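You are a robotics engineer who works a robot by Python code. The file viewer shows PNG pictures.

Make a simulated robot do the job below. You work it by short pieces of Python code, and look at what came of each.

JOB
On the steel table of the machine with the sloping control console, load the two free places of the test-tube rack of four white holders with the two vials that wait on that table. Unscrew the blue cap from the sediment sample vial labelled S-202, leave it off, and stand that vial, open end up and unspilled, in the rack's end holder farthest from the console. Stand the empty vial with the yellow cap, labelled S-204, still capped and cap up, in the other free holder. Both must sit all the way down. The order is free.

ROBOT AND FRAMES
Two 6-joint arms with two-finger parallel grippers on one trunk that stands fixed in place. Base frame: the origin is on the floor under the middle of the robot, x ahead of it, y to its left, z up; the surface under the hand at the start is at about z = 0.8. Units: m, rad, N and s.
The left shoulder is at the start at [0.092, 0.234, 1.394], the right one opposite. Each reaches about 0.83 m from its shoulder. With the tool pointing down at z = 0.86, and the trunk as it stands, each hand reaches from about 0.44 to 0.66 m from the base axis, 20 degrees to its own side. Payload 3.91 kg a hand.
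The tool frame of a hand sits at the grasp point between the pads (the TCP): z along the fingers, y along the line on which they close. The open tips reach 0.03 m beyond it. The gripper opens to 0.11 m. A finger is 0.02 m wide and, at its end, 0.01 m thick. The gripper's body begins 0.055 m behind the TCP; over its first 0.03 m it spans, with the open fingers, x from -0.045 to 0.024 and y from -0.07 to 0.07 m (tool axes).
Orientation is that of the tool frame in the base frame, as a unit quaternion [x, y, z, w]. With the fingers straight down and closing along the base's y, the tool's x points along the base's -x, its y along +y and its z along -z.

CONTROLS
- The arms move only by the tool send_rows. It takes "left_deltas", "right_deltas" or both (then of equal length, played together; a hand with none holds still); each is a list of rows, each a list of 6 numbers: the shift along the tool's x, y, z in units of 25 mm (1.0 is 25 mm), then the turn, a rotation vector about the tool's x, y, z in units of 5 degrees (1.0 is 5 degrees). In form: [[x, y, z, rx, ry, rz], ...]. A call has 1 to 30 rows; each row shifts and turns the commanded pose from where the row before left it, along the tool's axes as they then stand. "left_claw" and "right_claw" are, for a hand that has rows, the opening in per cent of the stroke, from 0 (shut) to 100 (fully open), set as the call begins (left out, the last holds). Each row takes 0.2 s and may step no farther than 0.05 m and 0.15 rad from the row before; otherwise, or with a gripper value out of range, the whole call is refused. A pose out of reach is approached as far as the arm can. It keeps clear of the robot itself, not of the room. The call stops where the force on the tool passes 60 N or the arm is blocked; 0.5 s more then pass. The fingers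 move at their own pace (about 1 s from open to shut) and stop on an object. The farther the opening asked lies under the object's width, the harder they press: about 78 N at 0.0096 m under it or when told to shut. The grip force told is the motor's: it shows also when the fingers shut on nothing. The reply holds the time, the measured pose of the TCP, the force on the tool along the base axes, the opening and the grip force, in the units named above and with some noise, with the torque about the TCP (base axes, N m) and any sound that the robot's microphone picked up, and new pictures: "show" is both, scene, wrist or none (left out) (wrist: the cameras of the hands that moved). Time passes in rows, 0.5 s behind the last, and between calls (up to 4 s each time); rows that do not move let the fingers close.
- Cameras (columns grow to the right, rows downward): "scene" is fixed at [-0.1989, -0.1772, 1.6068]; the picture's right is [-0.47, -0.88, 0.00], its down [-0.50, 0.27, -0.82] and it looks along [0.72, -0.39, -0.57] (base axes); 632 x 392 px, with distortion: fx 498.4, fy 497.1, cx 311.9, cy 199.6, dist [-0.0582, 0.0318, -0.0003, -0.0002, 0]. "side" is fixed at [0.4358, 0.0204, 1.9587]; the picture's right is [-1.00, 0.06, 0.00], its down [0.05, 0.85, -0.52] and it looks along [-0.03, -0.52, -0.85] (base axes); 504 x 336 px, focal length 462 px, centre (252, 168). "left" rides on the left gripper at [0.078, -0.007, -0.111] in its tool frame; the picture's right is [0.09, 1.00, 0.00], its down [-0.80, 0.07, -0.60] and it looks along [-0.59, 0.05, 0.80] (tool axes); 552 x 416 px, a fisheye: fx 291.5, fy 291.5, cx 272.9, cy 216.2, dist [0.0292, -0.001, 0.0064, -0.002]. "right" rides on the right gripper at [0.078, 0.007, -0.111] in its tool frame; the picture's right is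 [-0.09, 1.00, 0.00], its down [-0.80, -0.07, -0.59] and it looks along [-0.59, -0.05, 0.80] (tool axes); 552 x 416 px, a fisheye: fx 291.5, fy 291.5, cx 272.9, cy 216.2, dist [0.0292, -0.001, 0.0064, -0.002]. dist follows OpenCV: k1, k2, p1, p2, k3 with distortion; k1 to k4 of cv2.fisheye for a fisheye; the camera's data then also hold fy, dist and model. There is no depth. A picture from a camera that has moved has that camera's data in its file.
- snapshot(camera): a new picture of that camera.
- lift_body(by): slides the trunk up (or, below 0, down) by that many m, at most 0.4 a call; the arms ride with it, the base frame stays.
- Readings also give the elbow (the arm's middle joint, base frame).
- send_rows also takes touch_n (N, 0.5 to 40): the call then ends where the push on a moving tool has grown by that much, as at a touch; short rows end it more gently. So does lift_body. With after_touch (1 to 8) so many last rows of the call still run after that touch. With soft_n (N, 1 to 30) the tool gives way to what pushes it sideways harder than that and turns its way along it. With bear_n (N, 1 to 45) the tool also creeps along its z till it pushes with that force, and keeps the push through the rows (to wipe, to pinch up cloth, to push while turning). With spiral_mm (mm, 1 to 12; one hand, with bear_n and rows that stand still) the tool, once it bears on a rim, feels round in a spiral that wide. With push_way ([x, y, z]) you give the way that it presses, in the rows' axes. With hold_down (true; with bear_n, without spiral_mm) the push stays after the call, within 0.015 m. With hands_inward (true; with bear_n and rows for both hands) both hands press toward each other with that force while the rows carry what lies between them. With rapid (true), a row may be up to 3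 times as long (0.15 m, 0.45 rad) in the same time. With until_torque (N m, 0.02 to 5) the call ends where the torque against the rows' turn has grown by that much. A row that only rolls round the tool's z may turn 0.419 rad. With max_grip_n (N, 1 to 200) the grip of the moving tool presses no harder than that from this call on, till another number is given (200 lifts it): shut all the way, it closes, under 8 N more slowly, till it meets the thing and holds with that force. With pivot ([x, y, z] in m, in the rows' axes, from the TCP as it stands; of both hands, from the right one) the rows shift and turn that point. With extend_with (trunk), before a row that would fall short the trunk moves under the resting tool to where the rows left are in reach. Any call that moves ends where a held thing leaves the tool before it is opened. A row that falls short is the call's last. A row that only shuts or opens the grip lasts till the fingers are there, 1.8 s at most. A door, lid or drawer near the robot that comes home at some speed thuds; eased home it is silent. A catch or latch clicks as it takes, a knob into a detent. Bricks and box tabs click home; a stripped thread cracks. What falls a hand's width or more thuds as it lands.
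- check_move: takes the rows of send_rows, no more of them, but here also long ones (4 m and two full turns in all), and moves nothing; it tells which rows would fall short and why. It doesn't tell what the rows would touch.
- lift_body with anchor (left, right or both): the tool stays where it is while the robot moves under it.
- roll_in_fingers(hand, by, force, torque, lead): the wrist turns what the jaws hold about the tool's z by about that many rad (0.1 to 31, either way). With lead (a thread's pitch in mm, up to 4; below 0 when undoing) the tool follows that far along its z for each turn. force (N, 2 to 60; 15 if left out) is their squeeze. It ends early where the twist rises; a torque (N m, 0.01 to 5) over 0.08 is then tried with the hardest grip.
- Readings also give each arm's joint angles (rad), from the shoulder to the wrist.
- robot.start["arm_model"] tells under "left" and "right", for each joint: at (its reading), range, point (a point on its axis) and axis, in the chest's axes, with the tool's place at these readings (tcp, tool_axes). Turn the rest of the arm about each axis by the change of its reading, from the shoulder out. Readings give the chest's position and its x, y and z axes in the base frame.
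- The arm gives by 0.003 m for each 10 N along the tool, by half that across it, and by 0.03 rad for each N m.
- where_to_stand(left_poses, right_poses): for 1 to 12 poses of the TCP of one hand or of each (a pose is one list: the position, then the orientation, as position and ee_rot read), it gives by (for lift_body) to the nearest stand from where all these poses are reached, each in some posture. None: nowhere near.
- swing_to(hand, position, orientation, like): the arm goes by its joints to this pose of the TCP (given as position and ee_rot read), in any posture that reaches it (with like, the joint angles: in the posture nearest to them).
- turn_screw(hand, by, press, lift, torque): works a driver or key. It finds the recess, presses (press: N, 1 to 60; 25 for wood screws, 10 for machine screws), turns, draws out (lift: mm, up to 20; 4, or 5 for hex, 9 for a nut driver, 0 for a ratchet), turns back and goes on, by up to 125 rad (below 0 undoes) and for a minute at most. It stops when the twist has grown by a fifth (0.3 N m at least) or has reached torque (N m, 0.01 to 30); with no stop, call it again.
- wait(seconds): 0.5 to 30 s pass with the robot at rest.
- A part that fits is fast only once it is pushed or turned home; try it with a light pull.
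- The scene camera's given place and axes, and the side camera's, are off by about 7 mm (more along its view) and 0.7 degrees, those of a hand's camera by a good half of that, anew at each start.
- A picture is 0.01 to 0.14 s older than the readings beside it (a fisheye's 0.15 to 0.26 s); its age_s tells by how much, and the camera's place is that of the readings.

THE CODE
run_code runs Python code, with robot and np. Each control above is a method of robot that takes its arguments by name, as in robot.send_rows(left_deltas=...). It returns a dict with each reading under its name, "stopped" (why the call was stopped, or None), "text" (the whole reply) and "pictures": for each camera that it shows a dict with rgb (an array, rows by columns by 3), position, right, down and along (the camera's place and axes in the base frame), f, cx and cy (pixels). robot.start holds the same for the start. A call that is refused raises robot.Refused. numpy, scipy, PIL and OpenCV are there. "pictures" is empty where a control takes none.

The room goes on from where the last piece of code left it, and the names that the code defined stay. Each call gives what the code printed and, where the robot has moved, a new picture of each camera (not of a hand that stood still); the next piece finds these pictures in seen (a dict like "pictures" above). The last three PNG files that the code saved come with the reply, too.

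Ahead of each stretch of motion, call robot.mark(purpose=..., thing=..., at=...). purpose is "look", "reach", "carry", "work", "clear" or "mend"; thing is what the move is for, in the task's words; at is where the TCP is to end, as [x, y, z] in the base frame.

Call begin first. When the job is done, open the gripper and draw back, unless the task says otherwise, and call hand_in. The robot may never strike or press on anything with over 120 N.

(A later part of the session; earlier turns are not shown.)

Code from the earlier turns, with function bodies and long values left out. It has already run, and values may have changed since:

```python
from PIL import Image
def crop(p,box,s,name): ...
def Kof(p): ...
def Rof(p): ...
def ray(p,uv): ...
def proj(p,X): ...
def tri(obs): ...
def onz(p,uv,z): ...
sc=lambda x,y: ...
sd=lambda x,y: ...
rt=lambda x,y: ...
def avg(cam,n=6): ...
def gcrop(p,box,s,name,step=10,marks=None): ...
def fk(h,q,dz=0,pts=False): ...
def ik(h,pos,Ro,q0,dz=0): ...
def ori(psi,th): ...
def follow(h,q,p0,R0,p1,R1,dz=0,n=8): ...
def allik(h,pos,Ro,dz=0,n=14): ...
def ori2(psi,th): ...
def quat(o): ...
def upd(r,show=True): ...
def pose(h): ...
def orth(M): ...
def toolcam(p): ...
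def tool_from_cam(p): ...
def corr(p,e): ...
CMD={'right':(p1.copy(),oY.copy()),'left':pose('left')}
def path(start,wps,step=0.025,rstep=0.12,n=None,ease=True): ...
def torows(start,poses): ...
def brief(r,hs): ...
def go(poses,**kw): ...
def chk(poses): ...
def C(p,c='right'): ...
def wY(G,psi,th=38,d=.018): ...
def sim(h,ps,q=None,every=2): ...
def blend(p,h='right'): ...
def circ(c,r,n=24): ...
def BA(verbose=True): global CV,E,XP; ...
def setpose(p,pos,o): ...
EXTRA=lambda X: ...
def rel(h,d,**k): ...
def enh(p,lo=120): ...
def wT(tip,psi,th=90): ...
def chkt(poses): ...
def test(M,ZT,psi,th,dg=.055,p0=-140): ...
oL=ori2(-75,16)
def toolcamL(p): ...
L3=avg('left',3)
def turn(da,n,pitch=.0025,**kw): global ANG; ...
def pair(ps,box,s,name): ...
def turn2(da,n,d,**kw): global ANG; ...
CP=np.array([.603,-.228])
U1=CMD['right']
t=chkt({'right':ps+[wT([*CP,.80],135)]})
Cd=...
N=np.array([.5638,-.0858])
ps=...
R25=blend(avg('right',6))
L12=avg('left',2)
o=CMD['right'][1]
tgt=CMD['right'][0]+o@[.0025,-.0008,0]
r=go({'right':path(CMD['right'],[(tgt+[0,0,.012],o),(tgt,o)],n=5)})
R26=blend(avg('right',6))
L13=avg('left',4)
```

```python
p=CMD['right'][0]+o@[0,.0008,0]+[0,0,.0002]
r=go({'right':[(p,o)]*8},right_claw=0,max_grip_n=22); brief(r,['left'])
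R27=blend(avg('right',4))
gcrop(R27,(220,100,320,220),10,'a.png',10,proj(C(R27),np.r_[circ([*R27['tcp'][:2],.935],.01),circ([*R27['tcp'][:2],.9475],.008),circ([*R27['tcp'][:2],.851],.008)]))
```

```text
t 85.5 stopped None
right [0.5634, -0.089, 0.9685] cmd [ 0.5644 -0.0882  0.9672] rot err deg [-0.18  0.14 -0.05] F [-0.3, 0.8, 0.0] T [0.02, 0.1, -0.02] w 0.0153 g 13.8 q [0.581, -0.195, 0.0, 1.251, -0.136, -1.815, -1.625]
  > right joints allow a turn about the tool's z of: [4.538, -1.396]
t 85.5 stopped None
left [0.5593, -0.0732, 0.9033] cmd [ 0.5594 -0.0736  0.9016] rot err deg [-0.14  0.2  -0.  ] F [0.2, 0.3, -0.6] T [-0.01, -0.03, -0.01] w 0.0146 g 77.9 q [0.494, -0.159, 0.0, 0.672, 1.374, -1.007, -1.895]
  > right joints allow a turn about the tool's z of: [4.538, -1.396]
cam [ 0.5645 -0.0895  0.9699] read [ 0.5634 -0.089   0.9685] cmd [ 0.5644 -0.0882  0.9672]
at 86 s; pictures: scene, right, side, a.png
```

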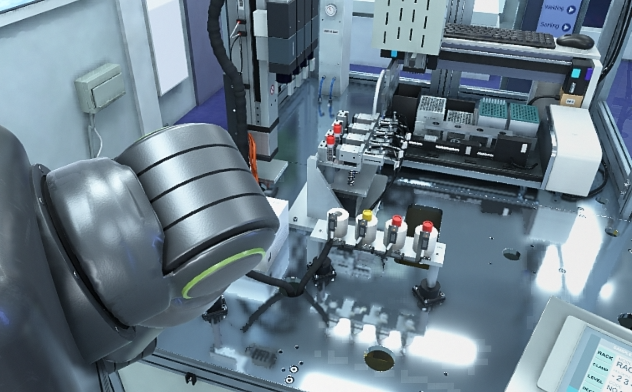

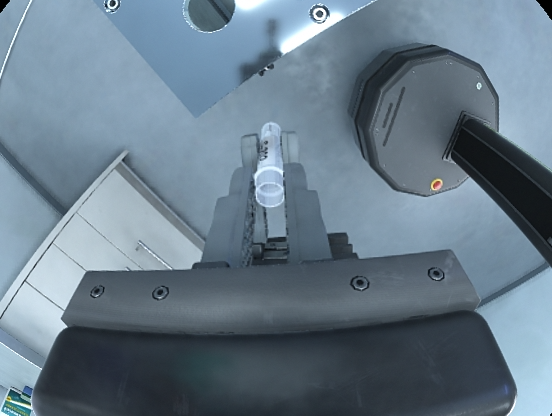

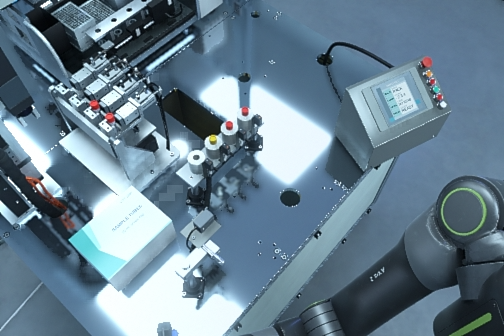

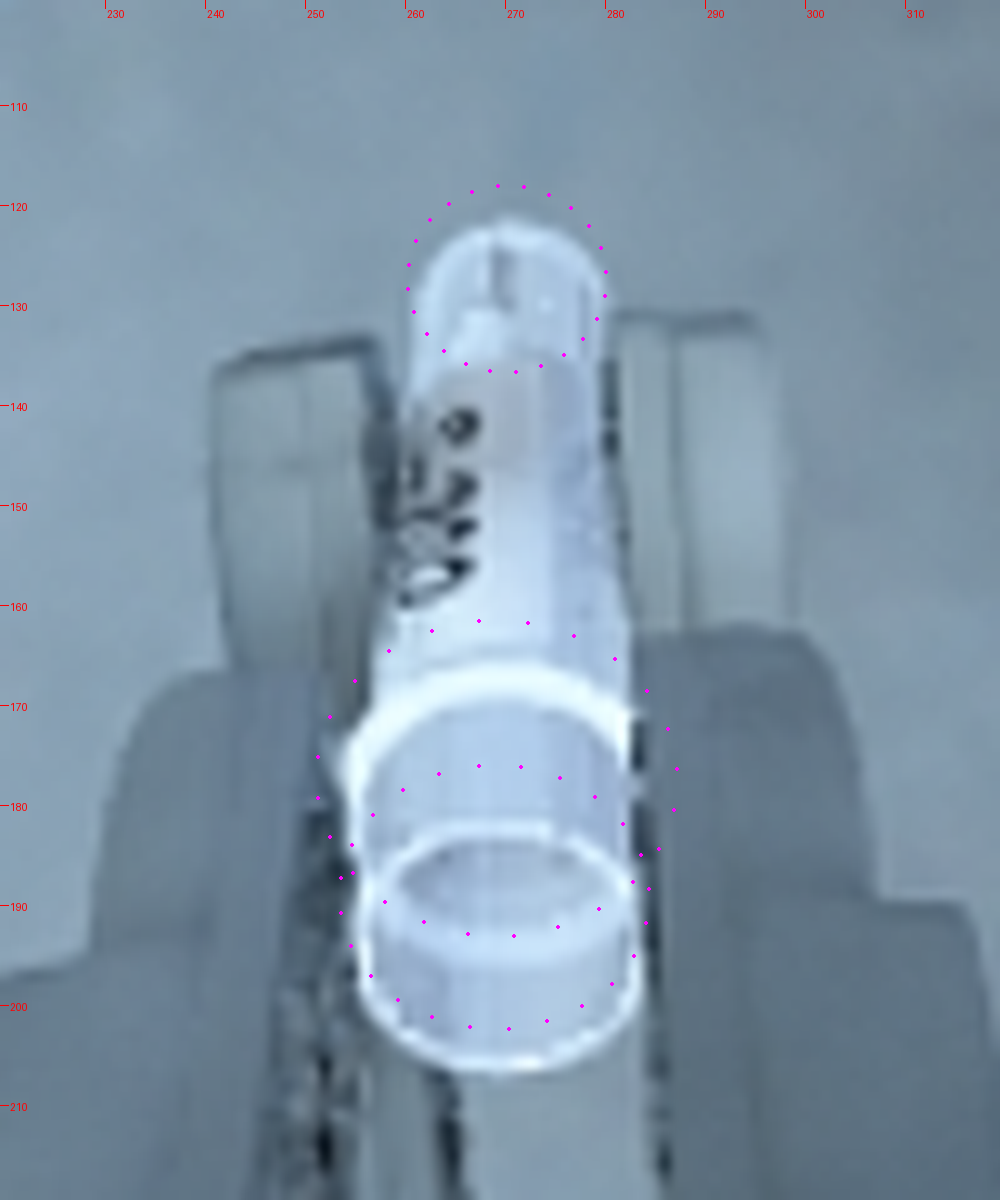

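```python
back=CMD['left'][0]-.08*np.array([np.cos(np.radians(-75)),np.sin(np.radians(-75)),0])+[0,0,.01]
robot.mark(purpose='clear',thing='body of the sediment vial S-202',at=back.tolist())
r=go({'left':[CMD['left']]},left_claw=40); brief(r,['right'])
if not r['stopped'] and r['right_width']>.013:
    r=go({'left':path(CMD['left'],[(back,oL)],step=.018)}); brief(r,['right'])
R28=blend(avg('right',6)); L14=avg('left',3)
pair([R27,R28],(230,110,310,220),9,'a.png'); gcrop(L14,(200,60,350,270),5,'b.png')
H=XP['h1'][:2]+(o@[.0025,0,0])[:2]
w=[wT([.50,-.18,.925],105),wT([.42,-.275,.915],105),wT([.397,-.37,.93],105),wT([.41,-.47,.995],105),wT([.45,-.54,1.075],105),wT([.49,-.585,1.101],105),wT([.531,-.625,1.093],105),wT([*H,1.068],105)]
psH=path(CMD['right'],w,n=30); chk({'right':psH}); sim('right',psH); chk({'right':w+[wT([*H,.968],105)]})
```

```text
t 86.5 stopped None
left [0.5596, -0.073, 0.9032] cmd [ 0.5594 -0.0736  0.9016] rot err deg [-0.14  0.16  0.22] F [0.6, 0.3, -0.2] T [0.0, 0.02, 0.01] w 0.0444 g 0.0 q [0.496, -0.159, 0.0, 0.67, 1.375, -1.007, -1.894]
  > left joints allow a turn about the tool's z of: [1.047, -4.887]
t 86.5 stopped None
right [0.5637, -0.0892, 0.9684] cmd [ 0.5644 -0.0882  0.9672] rot err deg [-0.23 -0.11 -0.05] F [-0.2, 0.0, 0.6] T [0.03, -0.03, 0.02] w 0.0153 g 14.1 q [0.581, -0.197, 0.0, 1.253, -0.138, -1.812, -1.625]
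  > left joints allow a turn about the tool's z of: [1.047, -4.887]
t 88.7 stopped None
left [0.5397, 0.0045, 0.9122] cmd [0.5387 0.0037 0.9116] rot err deg [-0.12  0.18  0.13] F [-0.3, 0.2, -0.8] T [-0.03, -0.01, -0.02] w 0.0444 g 0.1 q [0.342, -0.051, 0.0, 0.96, 1.353, -1.147, -1.759]
  > left joints allow a turn about the tool's z of: [1.222, -4.712]
t 88.7 stopped None
right [0.5635, -0.0887, 0.9685] cmd [ 0.5644 -0.0882  0.9672] rot err deg [-0.23 -0.11 -0.05] F [-0.4, -0.6, 0.1] T [-0.01, -0.01, -0.02] w 0.0153 g 14.1 q [0.581, -0.197, 0.0, 1.251, -0.136, -1.812, -1.625]
  > left joints allow a turn about the tool's z of: [1.222, -4.712]
cam [ 0.5648 -0.0886  0.9696] read [ 0.5635 -0.0887  0.9685] cmd [ 0.5644 -0.0882  0.9672]
every row is in reach
0 [ 0.558 -0.098  0.966] [ 0.56 -0.19  0.    1.28 -0.13 -1.83 -1.64] 0.0
2 [ 0.541 -0.124  0.962] [ 0.49 -0.16  0.    1.39 -0.12 -1.86 -1.68] 0.0
4 [ 0.518 -0.156  0.958] [ 0.4  -0.11  0.    1.51 -0.09 -1.9  -1.72] 0.0
6 [ 0.489 -0.193  0.953] [ 0.31 -0.04  0.    1.63 -0.03 -1.93 -1.76] 0.0
8 [ 0.451 -0.232  0.948] [ 0.2   0.04  0.    1.76  0.05 -1.96 -1.77] 0.0
10 [ 0.419 -0.276  0.945] [ 0.11  0.17  0.    1.85  0.18 -1.95 -1.76] 0.0
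12 [ 0.401 -0.334  0.952] [ 0.05  0.37  0.    1.88  0.4  -1.91 -1.7 ] 0.0
14 [ 0.398 -0.391  0.968] [ 0.03  0.58  0.    1.86  0.61 -1.84 -1.66] 0.0
16 [ 0.404 -0.443  1.002] [ 0.05  0.79  0.    1.82  0.81 -1.8  -1.64] 0.0
18 [ 0.415 -0.486  1.041] [ 0.09  0.95  0.    1.76  0.97 -1.77 -1.65] 0.0
20 [ 0.435 -0.519  1.084] [ 0.18  1.05  0.    1.67  1.07 -1.79 -1.7 ] 0.0
22 [ 0.46  -0.553  1.115] [ 0.3   1.09  0.    1.51  1.08 -1.83 -1.81] 0.0
24 [ 0.49  -0.585  1.131] [ 0.44  1.06  0.    1.3   1.   -1.86 -1.96] 0.0
26 [ 0.522 -0.617  1.127] [ 0.61  1.    0.    1.03  0.85 -1.83 -2.14] 0.0
28 [ 0.534 -0.628  1.113] [ 0.67  0.96  0.    0.89  0.78 -1.78 -2.22] 0.0
29 [ 0.535 -0.629  1.098] [ 0.66  0.95  0.    0.86  0.76 -1.74 -2.24] 0.0
every row is in reach
at 89 s; pictures: scene, left, side, a.png, b.png
```

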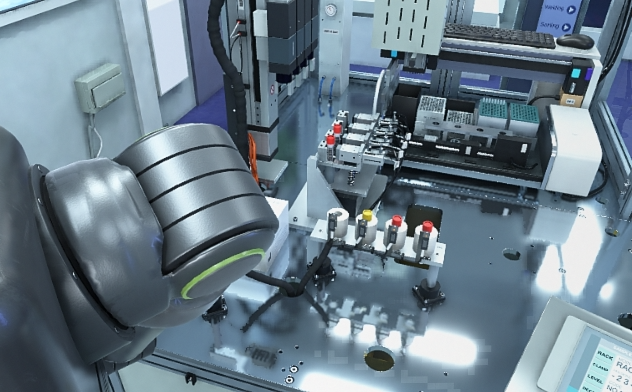

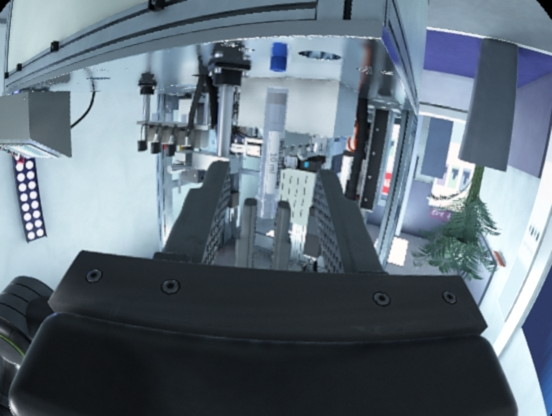

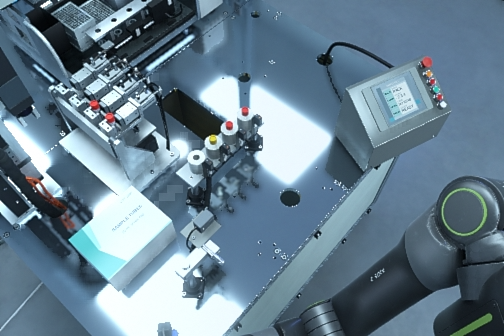

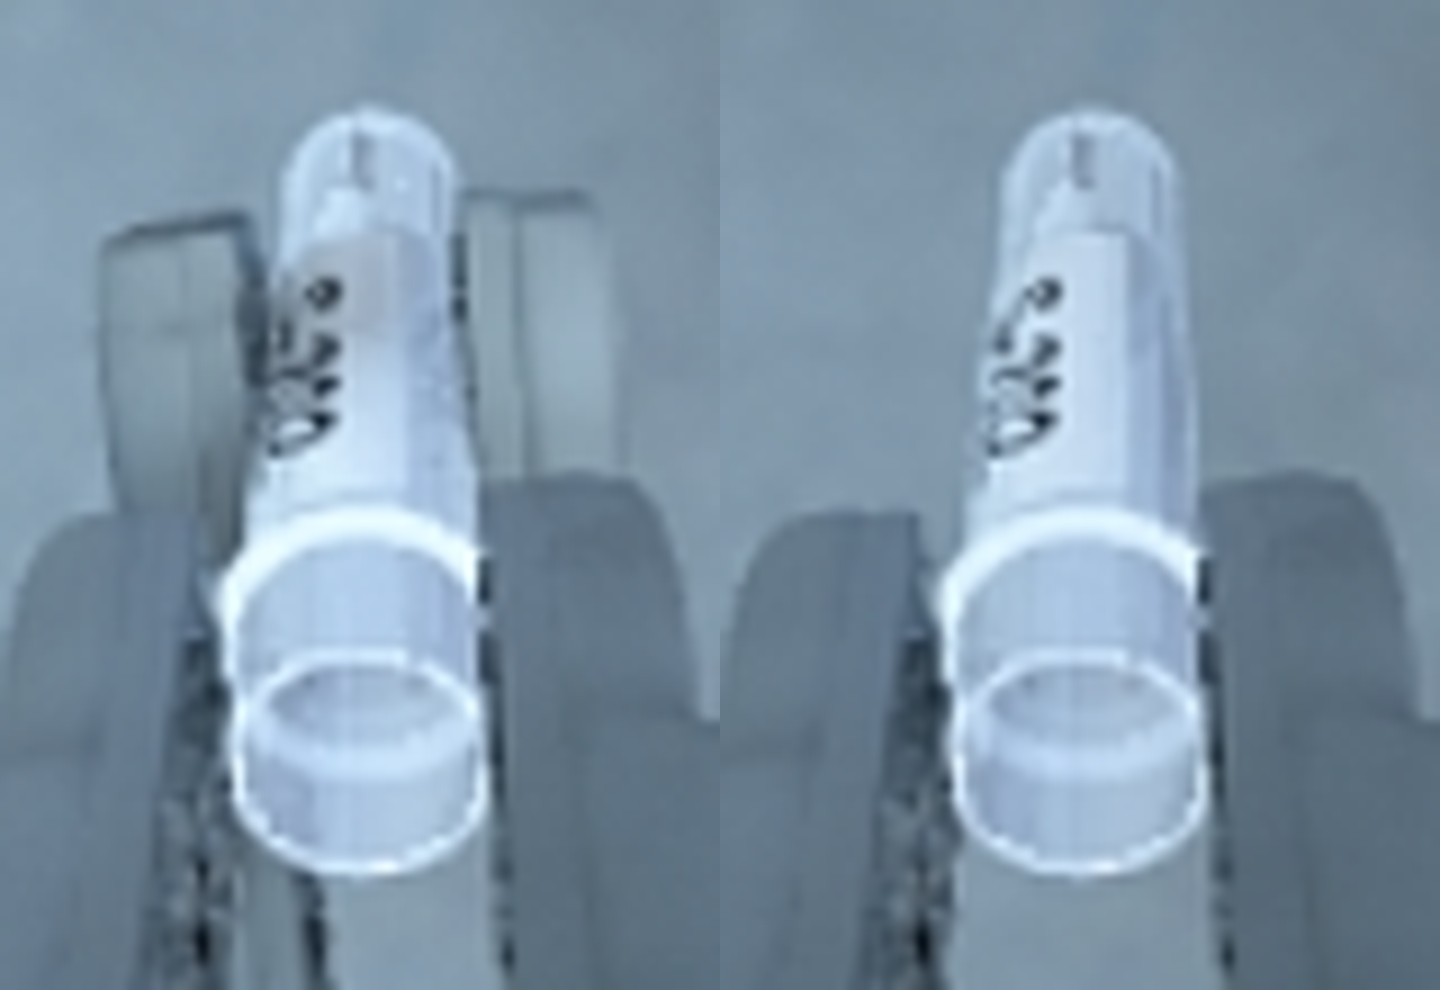

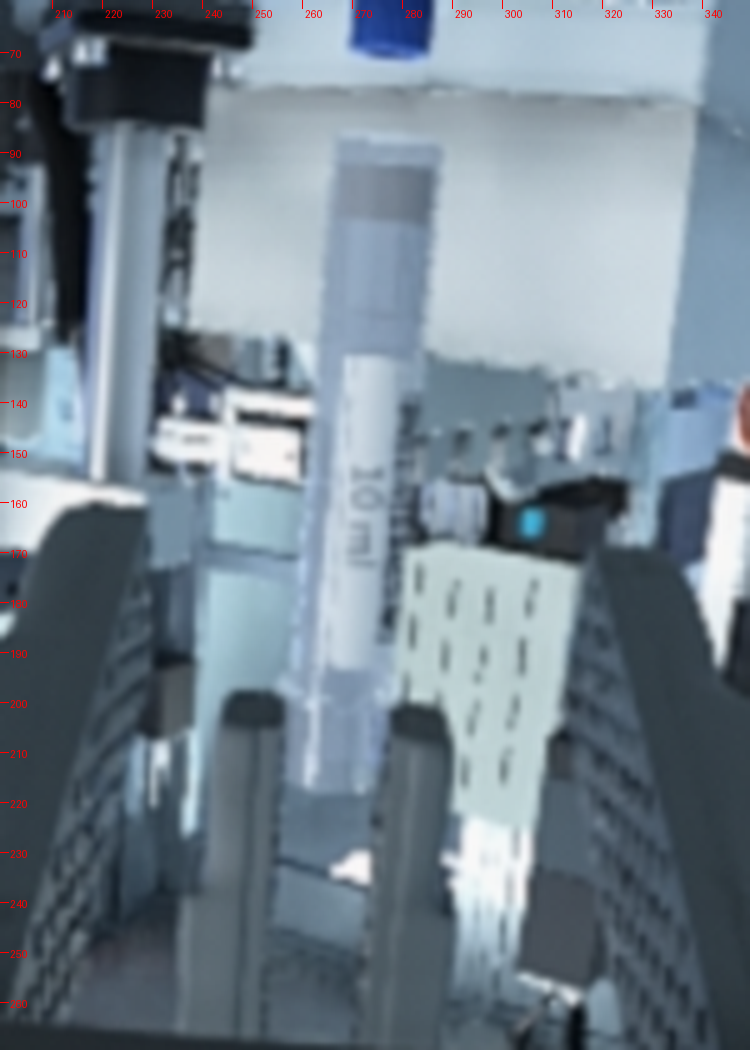

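```python
robot.mark(purpose='carry',thing='open sediment vial S-202 to the end holder farthest from the console',at=[*H,1.0015])
r=go({'right':psH})
R29=blend(avg('right',8)); SD29=avg('side',6); SC29=avg('scene',4)
vert1=np.array([XP['h1']+[0,0,z] for z in np.arange(0,.115,.01)])
gcrop(R29,(220,85,320,215),9,'a.png',10,proj(C(R29),np.r_[circ(XP['h1'],.009),circ(XP['h1'],.0228),vert1]))
gcrop(SD29,(175,115,225,175),16,'b.png',5,proj(CV['sd'],vert1))
```

```text
t 95.9 stopped None
right [0.5342, -0.6287, 1.0992] cmd [ 0.5352 -0.629   1.098 ] rot err deg [-0.09  0.07  0.11] F [-0.4, 0.6, -0.6] T [0.01, -0.01, 0.0] w 0.0153 g 13.9 q [0.653, 0.949, 0.0, 0.876, 0.766, -1.745, -2.231]
  > right joints allow a turn about the tool's z of: [5.236, -0.698]
cam [ 0.5364 -0.6289  1.0996] read [ 0.5342 -0.6287  1.0992] cmd [ 0.5352 -0.629   1.098 ]
at 96 s; pictures: scene, right, side, a.png, b.png
```

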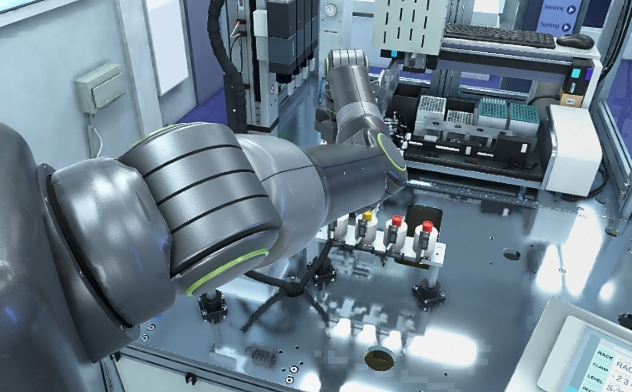

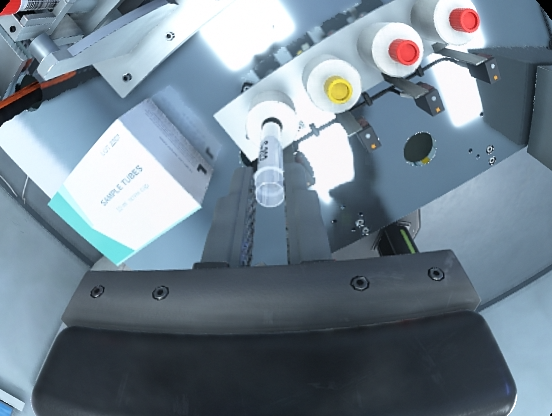

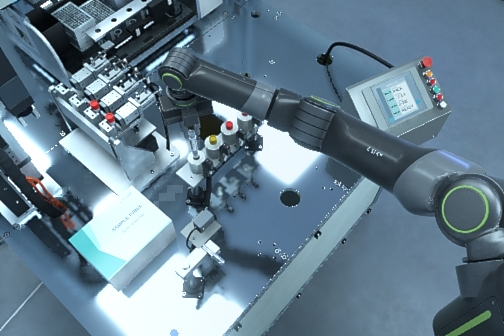

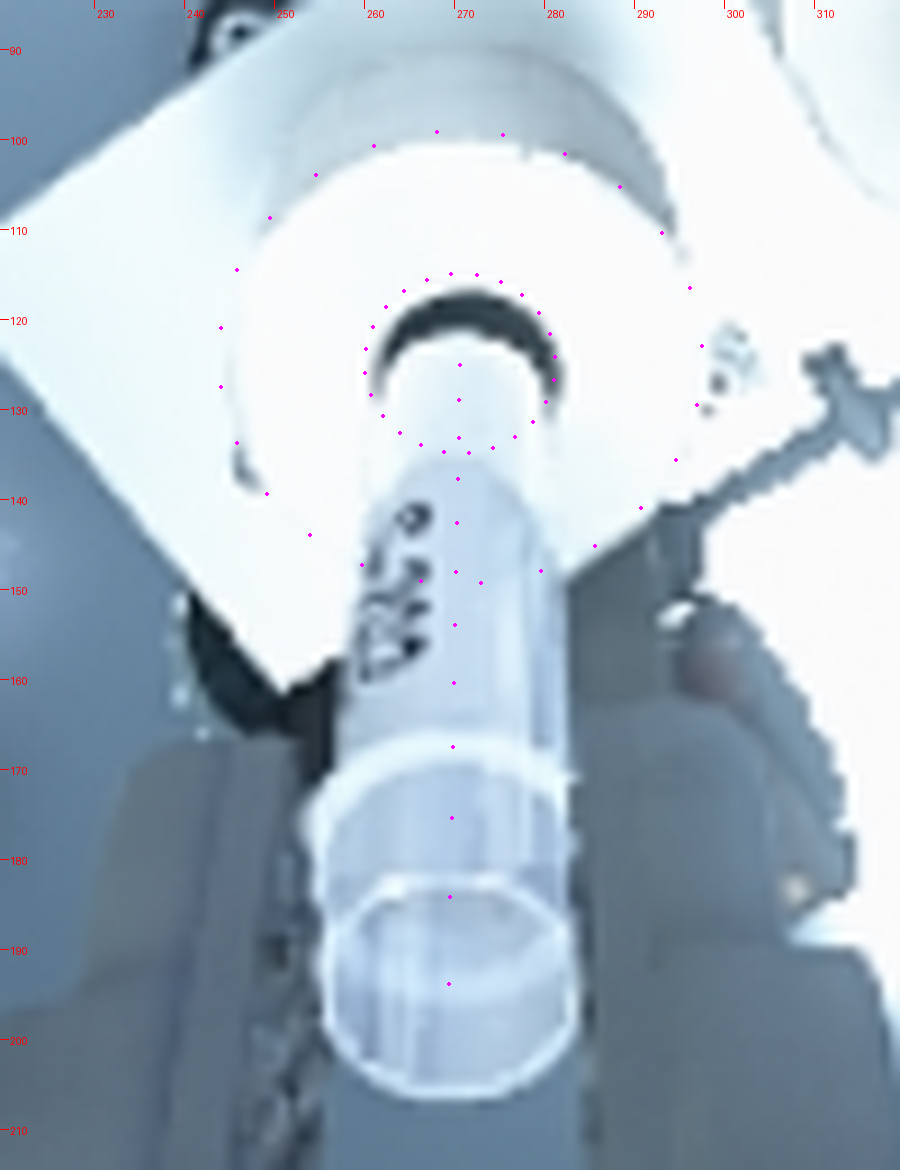

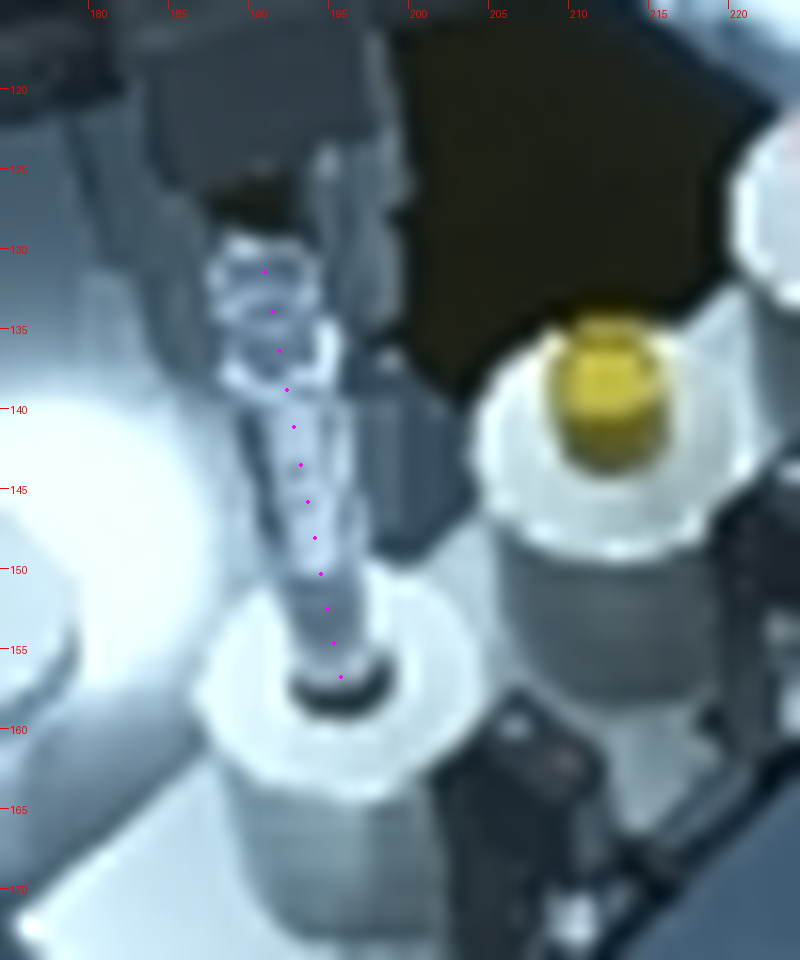

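```python
r=go({'right':rel('right',[-.0006,.0011,-.0115],n=4)})
R30=blend(avg('right',8)); SD30=avg('side',8)
pair([enh(R29,60),enh(R30,60),R28],(252,108,290,146),14,'a.png')
gcrop(enh(R30,60),(252,108,290,146),26,'c.png',5)
gcrop(SD30,(183,143,209,167),36,'b.png',5,proj(CV['sd'],vert1))
```

```text
t 97.0 stopped None
right [0.5337, -0.6278, 1.0874] cmd [ 0.5346 -0.6279  1.0865] rot err deg [-0.09  0.07  0.11] F [-0.9, -0.7, -0.4] T [-0.01, 0.0, 0.0] w 0.0153 g 13.6 q [0.642, 0.939, 0.0, 0.866, 0.763, -1.723, -2.236]
  > right joints allow a turn about the tool's z of: [5.236, -0.698]
cam [ 0.5342 -0.6286  1.0879] read [ 0.5337 -0.6278  1.0874] cmd [ 0.5346 -0.6279  1.0865]
at 97 s; pictures: scene, right, side, a.png, c.png, b.png
```

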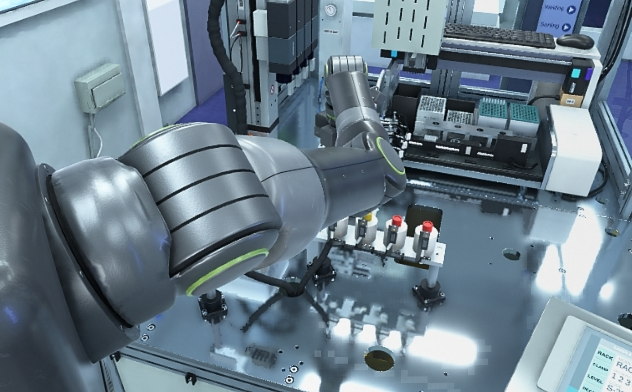

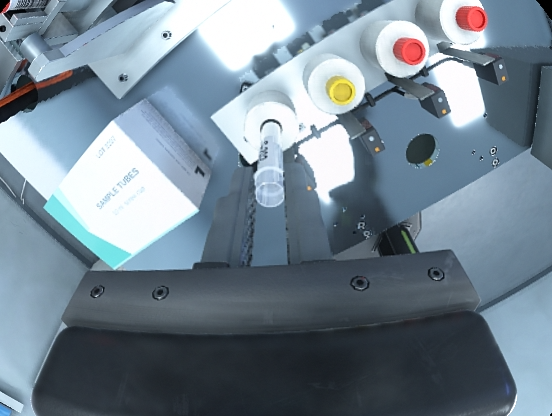

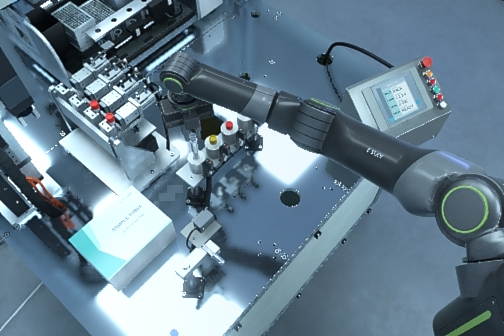

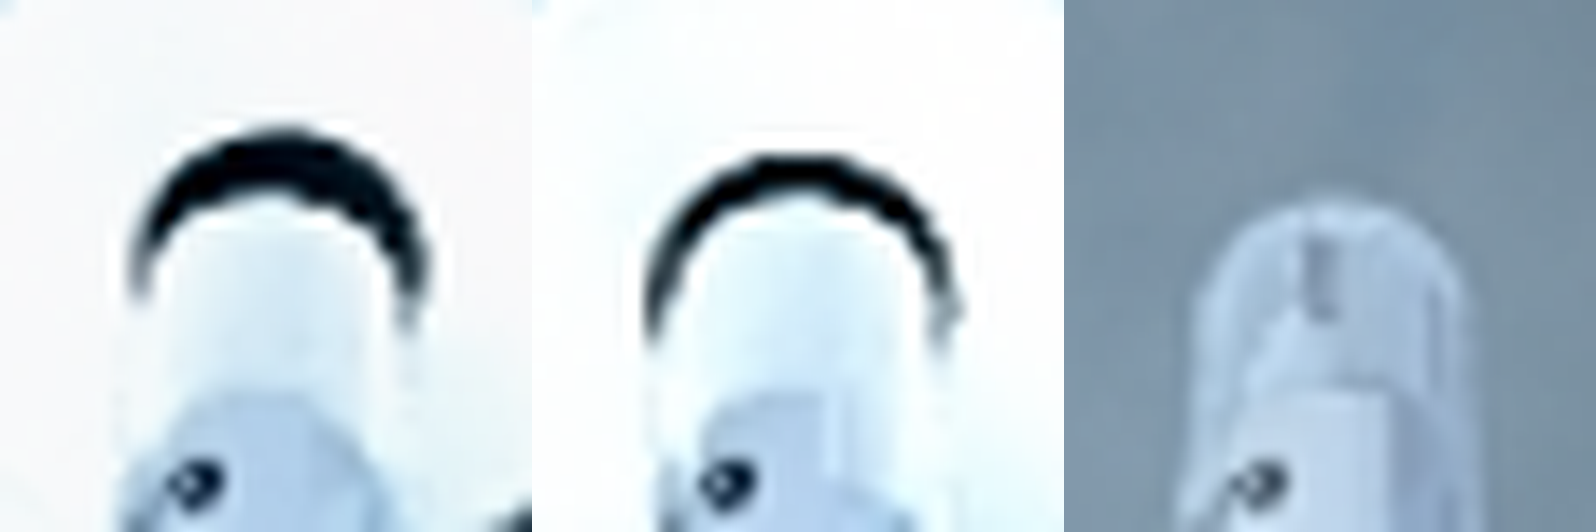

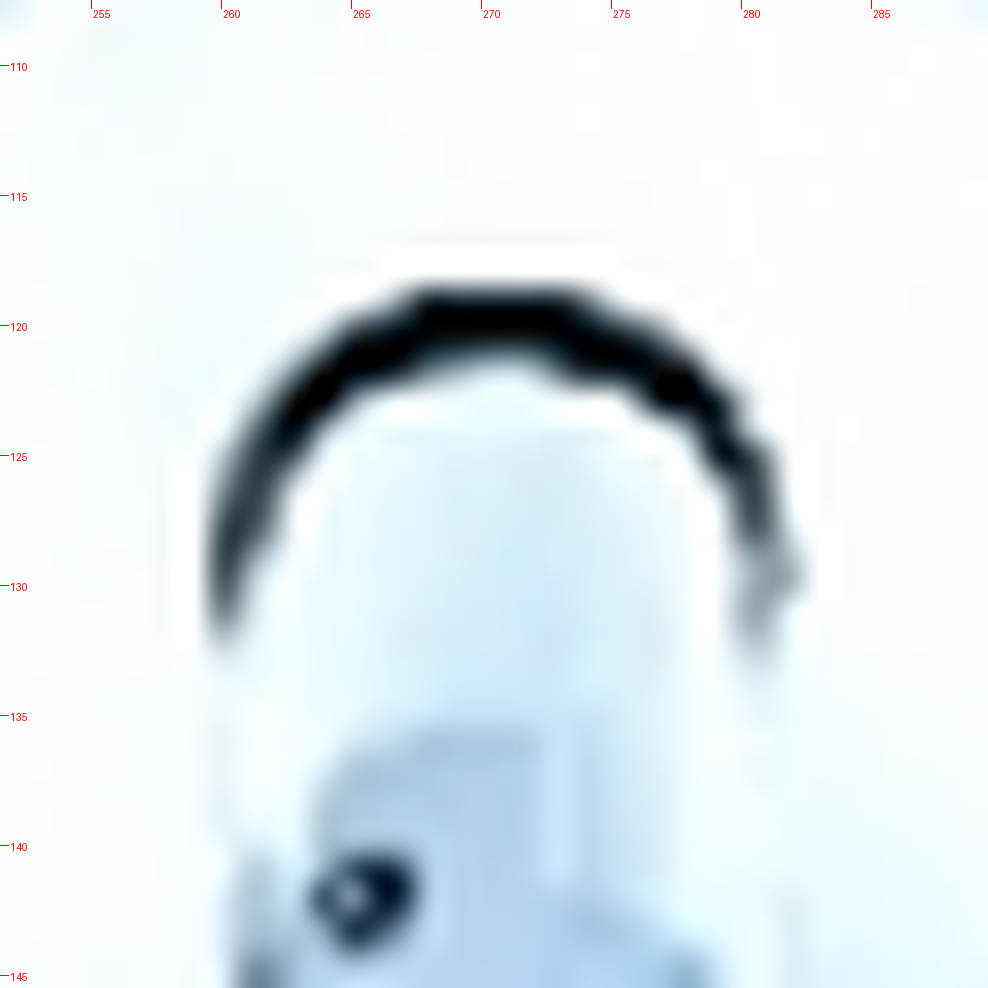

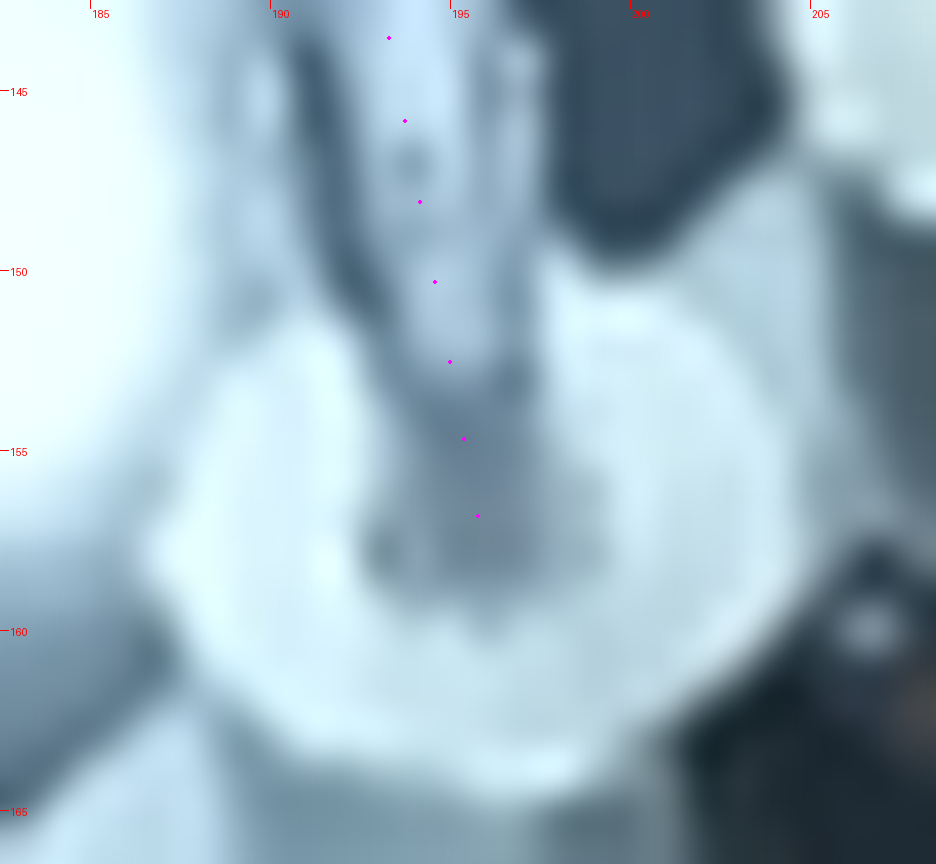

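```python
a=CMD['right'][0]+[.0001,-.0005,0]; o=CMD['right'][1]; B_in=(a,o)
zs=[.001,.0025,.004,.006]+list(np.linspace(.009,.083,22))+[.085,.0865,.088,.0895]
r=go({'right':[(a-[0,0,z],o) for z in zs]},touch_n=4)
R31=blend(avg('right',6)); SD31=avg('side',4)
gcrop(R31,(210,100,350,240),7,'a.png',10,proj(C(R31),np.r_[circ(XP['h1'],.0228)]))
```

```text
t 103.2 stopped stopped in row 28 (right hand): the force on the tool changed by as much as was asked; the commanded pose now lies on the row's line, as far along as the tool got
right [0.5331, -0.6282, 1.0038] cmd [ 0.5331 -0.6282  1.0038] rot err deg [0. 0. 0.] F [2.4, -2.0, -0.8] T [-0.03, -0.07, -0.03] w 0.0153 g 14.3 q [0.639, 0.843, 0.0, 0.66, 0.693, -1.518, -2.321]
  > right joints allow a turn about the tool's z of: [5.236, -0.524]
  > stopped in row 28 (right hand): the force on the tool changed by as much as was asked; the commanded pose now lies on the row's line, as far along as the tool got
cam [ 0.534  -0.6278  1.0053] read [ 0.5331 -0.6282  1.0038] cmd [ 0.5331 -0.6282  1.0038]
at 103 s; pictures: scene, right, side, a.png
```

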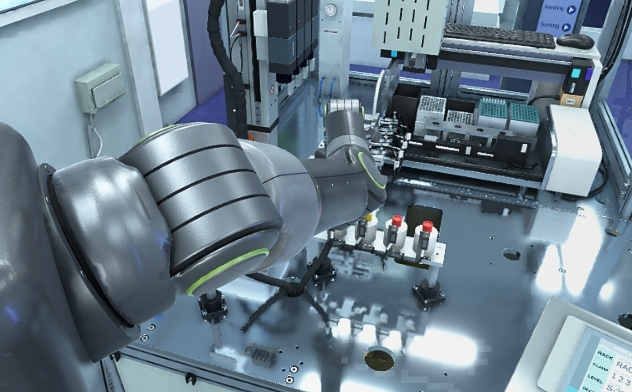

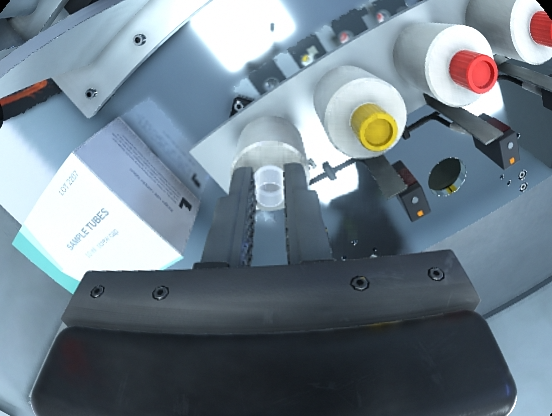

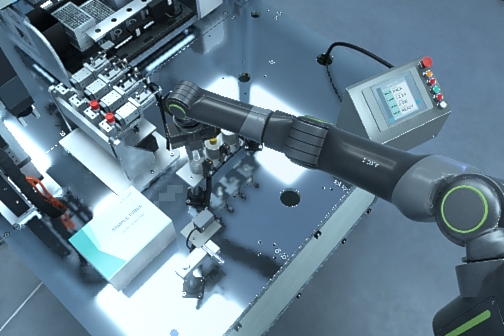

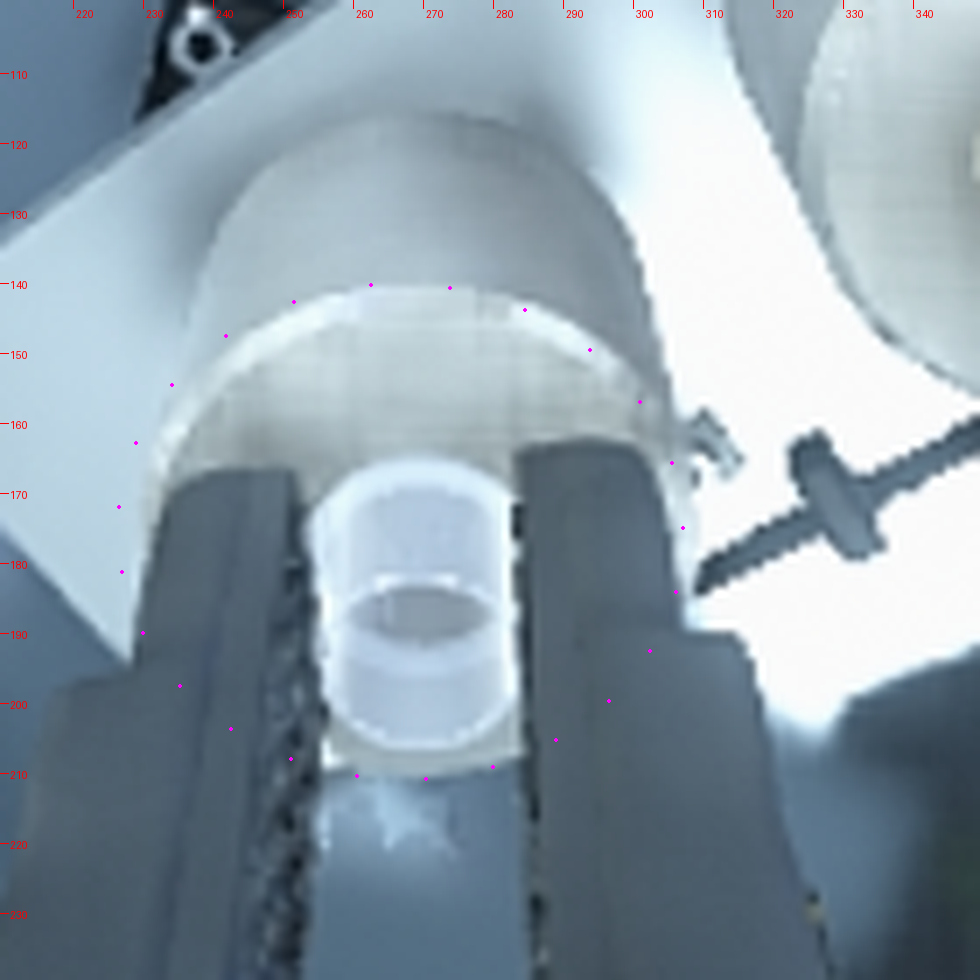

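```python
CMD['right']=(np.r_[B_in[0][:2],1.003],B_in[1])
robot.mark(purpose='clear',thing='open sediment vial S-202',at=[.45,-.54,1.11])
r=go({'right':[CMD['right']]},right_claw=29)
R32=blend(avg('right',6))
gcrop(R32,(210,85,420,240),6,'a.png',10,proj(C(R32),np.r_[circ(XP['h1'],.0225),circ(XP['h1']+[0,0,.0145],.008),circ(XP['h2']+[0,0,.018],.01)]))
```

```text
t 104.0 stopped None
right [0.5329, -0.6285, 1.0029] cmd [ 0.5347 -0.6284  1.003 ] rot err deg [-0.09  0.07  0.11] F [0.4, -0.8, -0.3] T [0.02, -0.02, 0.0] w 0.0323 g 0.1 q [0.644, 0.841, 0.0, 0.648, 0.691, -1.515, -2.327]
  > right joints allow a turn about the tool's z of: [5.236, -0.524]
cam [ 0.5347 -0.6292  1.0049] read [ 0.5329 -0.6285  1.0029] cmd [ 0.5347 -0.6284  1.003 ]
at 104 s; pictures: scene, right, side, a.png
```

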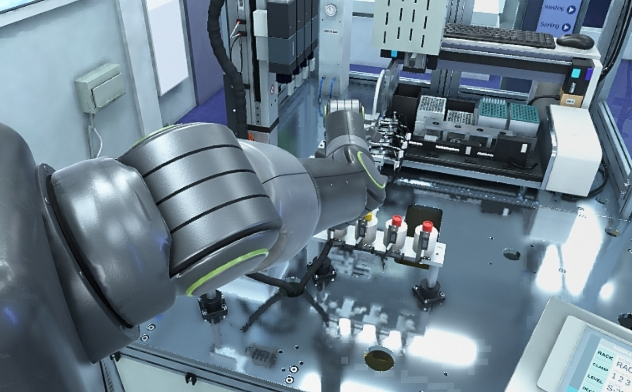

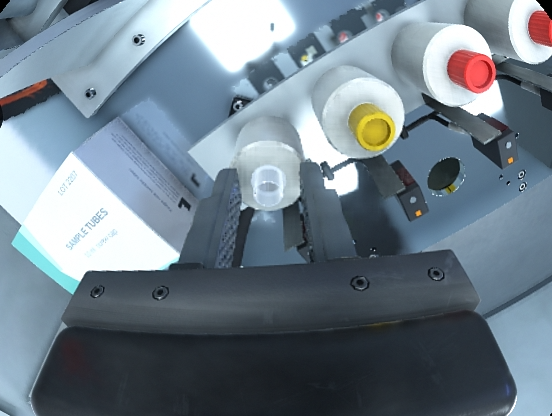

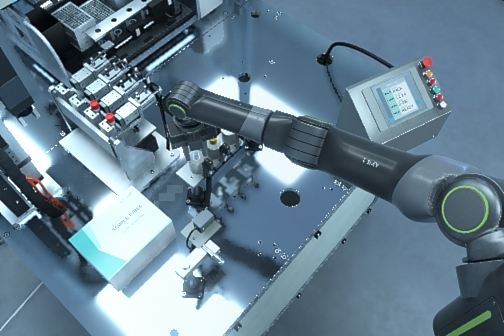

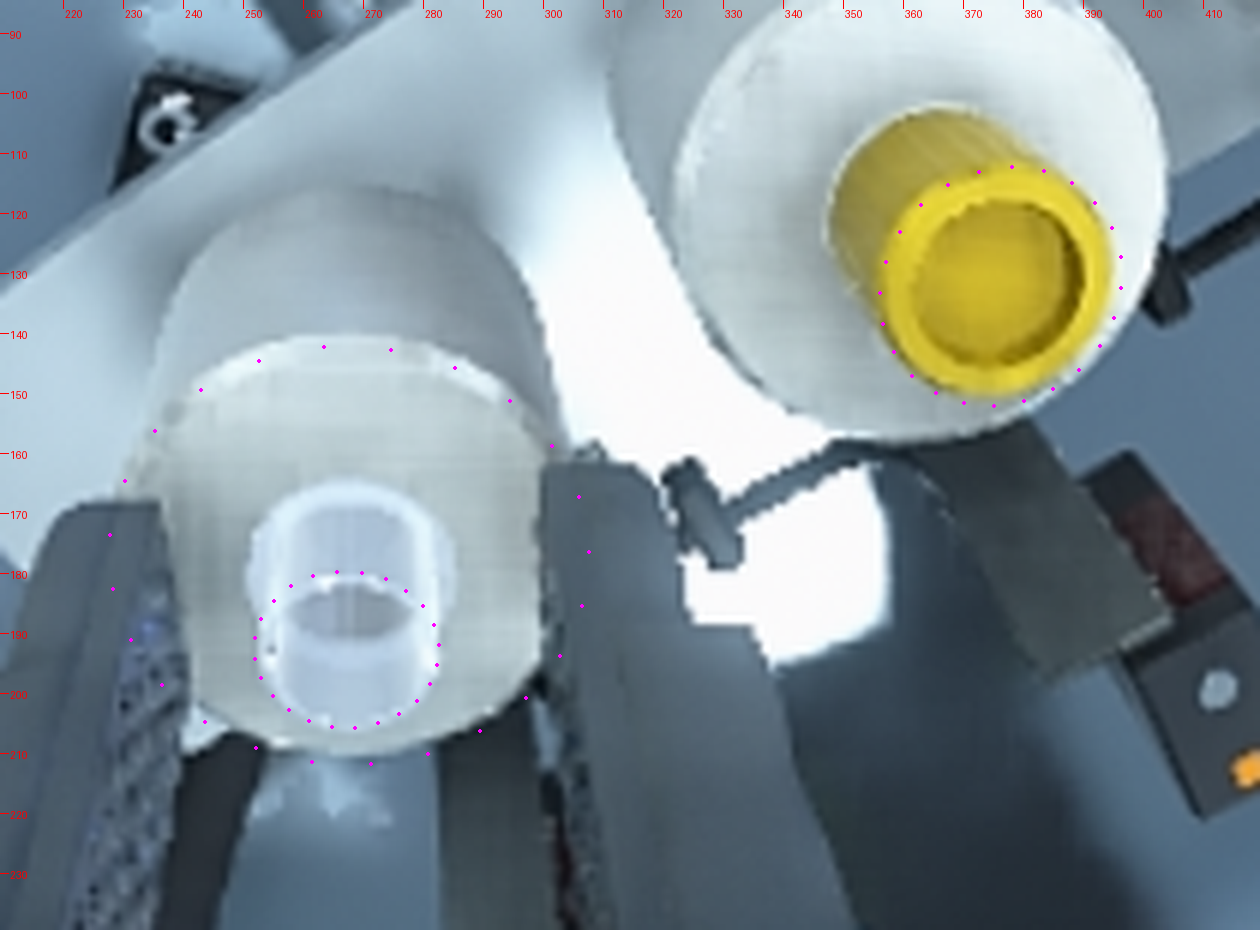

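```python
r=go({'right':rel('right',[0,0,.06],n=5)})
ps=path(CMD['right'],[wT([.50,-.59,1.06],105),wT([.41,-.47,1.06],105)],step=.025)
robot.mark(purpose='clear',thing='test-tube rack',at=ps[-1][0].tolist())
r=go({'right':ps,'left':[CMD['left']]*len(ps)},right_claw=100,left_claw=100)
SDf=avg('side',8); SCf=avg('scene',8); Lf=avg('left',8)
tops=[XP['h1']+[0,0,.0145],XP['h2']+[0,0,.018],XP['red1'],XP['red2']]
gcrop(SDf,(175,95,270,180),12,'a.png',10,proj(CV['sd'],tops))
im=Image.fromarray(Lf['rgb']).crop((110,20,350,190)).resize((1440,1020),Image.LANCZOS).rotate(180); im.save('b.png')
gcrop(SCf,(520,300,632,392),9,'c.png')
```

```text
t 105.5 stopped None
right [0.5334, -0.6283, 1.0665] cmd [ 0.5347 -0.6284  1.063 ] rot err deg [-0.09  0.07  0.11] F [0.4, 0.0, 0.2] T [-0.01, 0.0, 0.03] w 0.0323 g 0.0 q [0.63, 0.915, 0.0, 0.831, 0.747, -1.676, -2.25]
  > right joints allow a turn about the tool's z of: [5.236, -0.698]
t 108.8 stopped None
right [0.4094, -0.4693, 1.0946] cmd [ 0.41 -0.47  1.09] rot err deg [0.16 0.02 0.11] F [1.2, 0.5, -0.8] T [0.01, 0.01, 0.01] w 0.1101 g 0.0 q [0.12, 1.047, 0.0, 1.885, 1.103, -1.833, -1.525]
left [0.5393, 0.0045, 0.9124] cmd [0.5387 0.0037 0.9116] rot err deg [-0.07  0.03  0.02] F [0.0, -0.5, -0.6] T [-0.01, -0.01, 0.02] w 0.1096 g 0.0 q [0.346, -0.045, 0.0, 0.951, 1.361, -1.148, -1.768]
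  > left joints allow a turn about the tool's z of: [1.222, -4.712]
  > right joints allow a turn about the tool's z of: [4.538, -1.396]
at 109 s; pictures: scene, right, left, side, a.png, b.png, c.png
```

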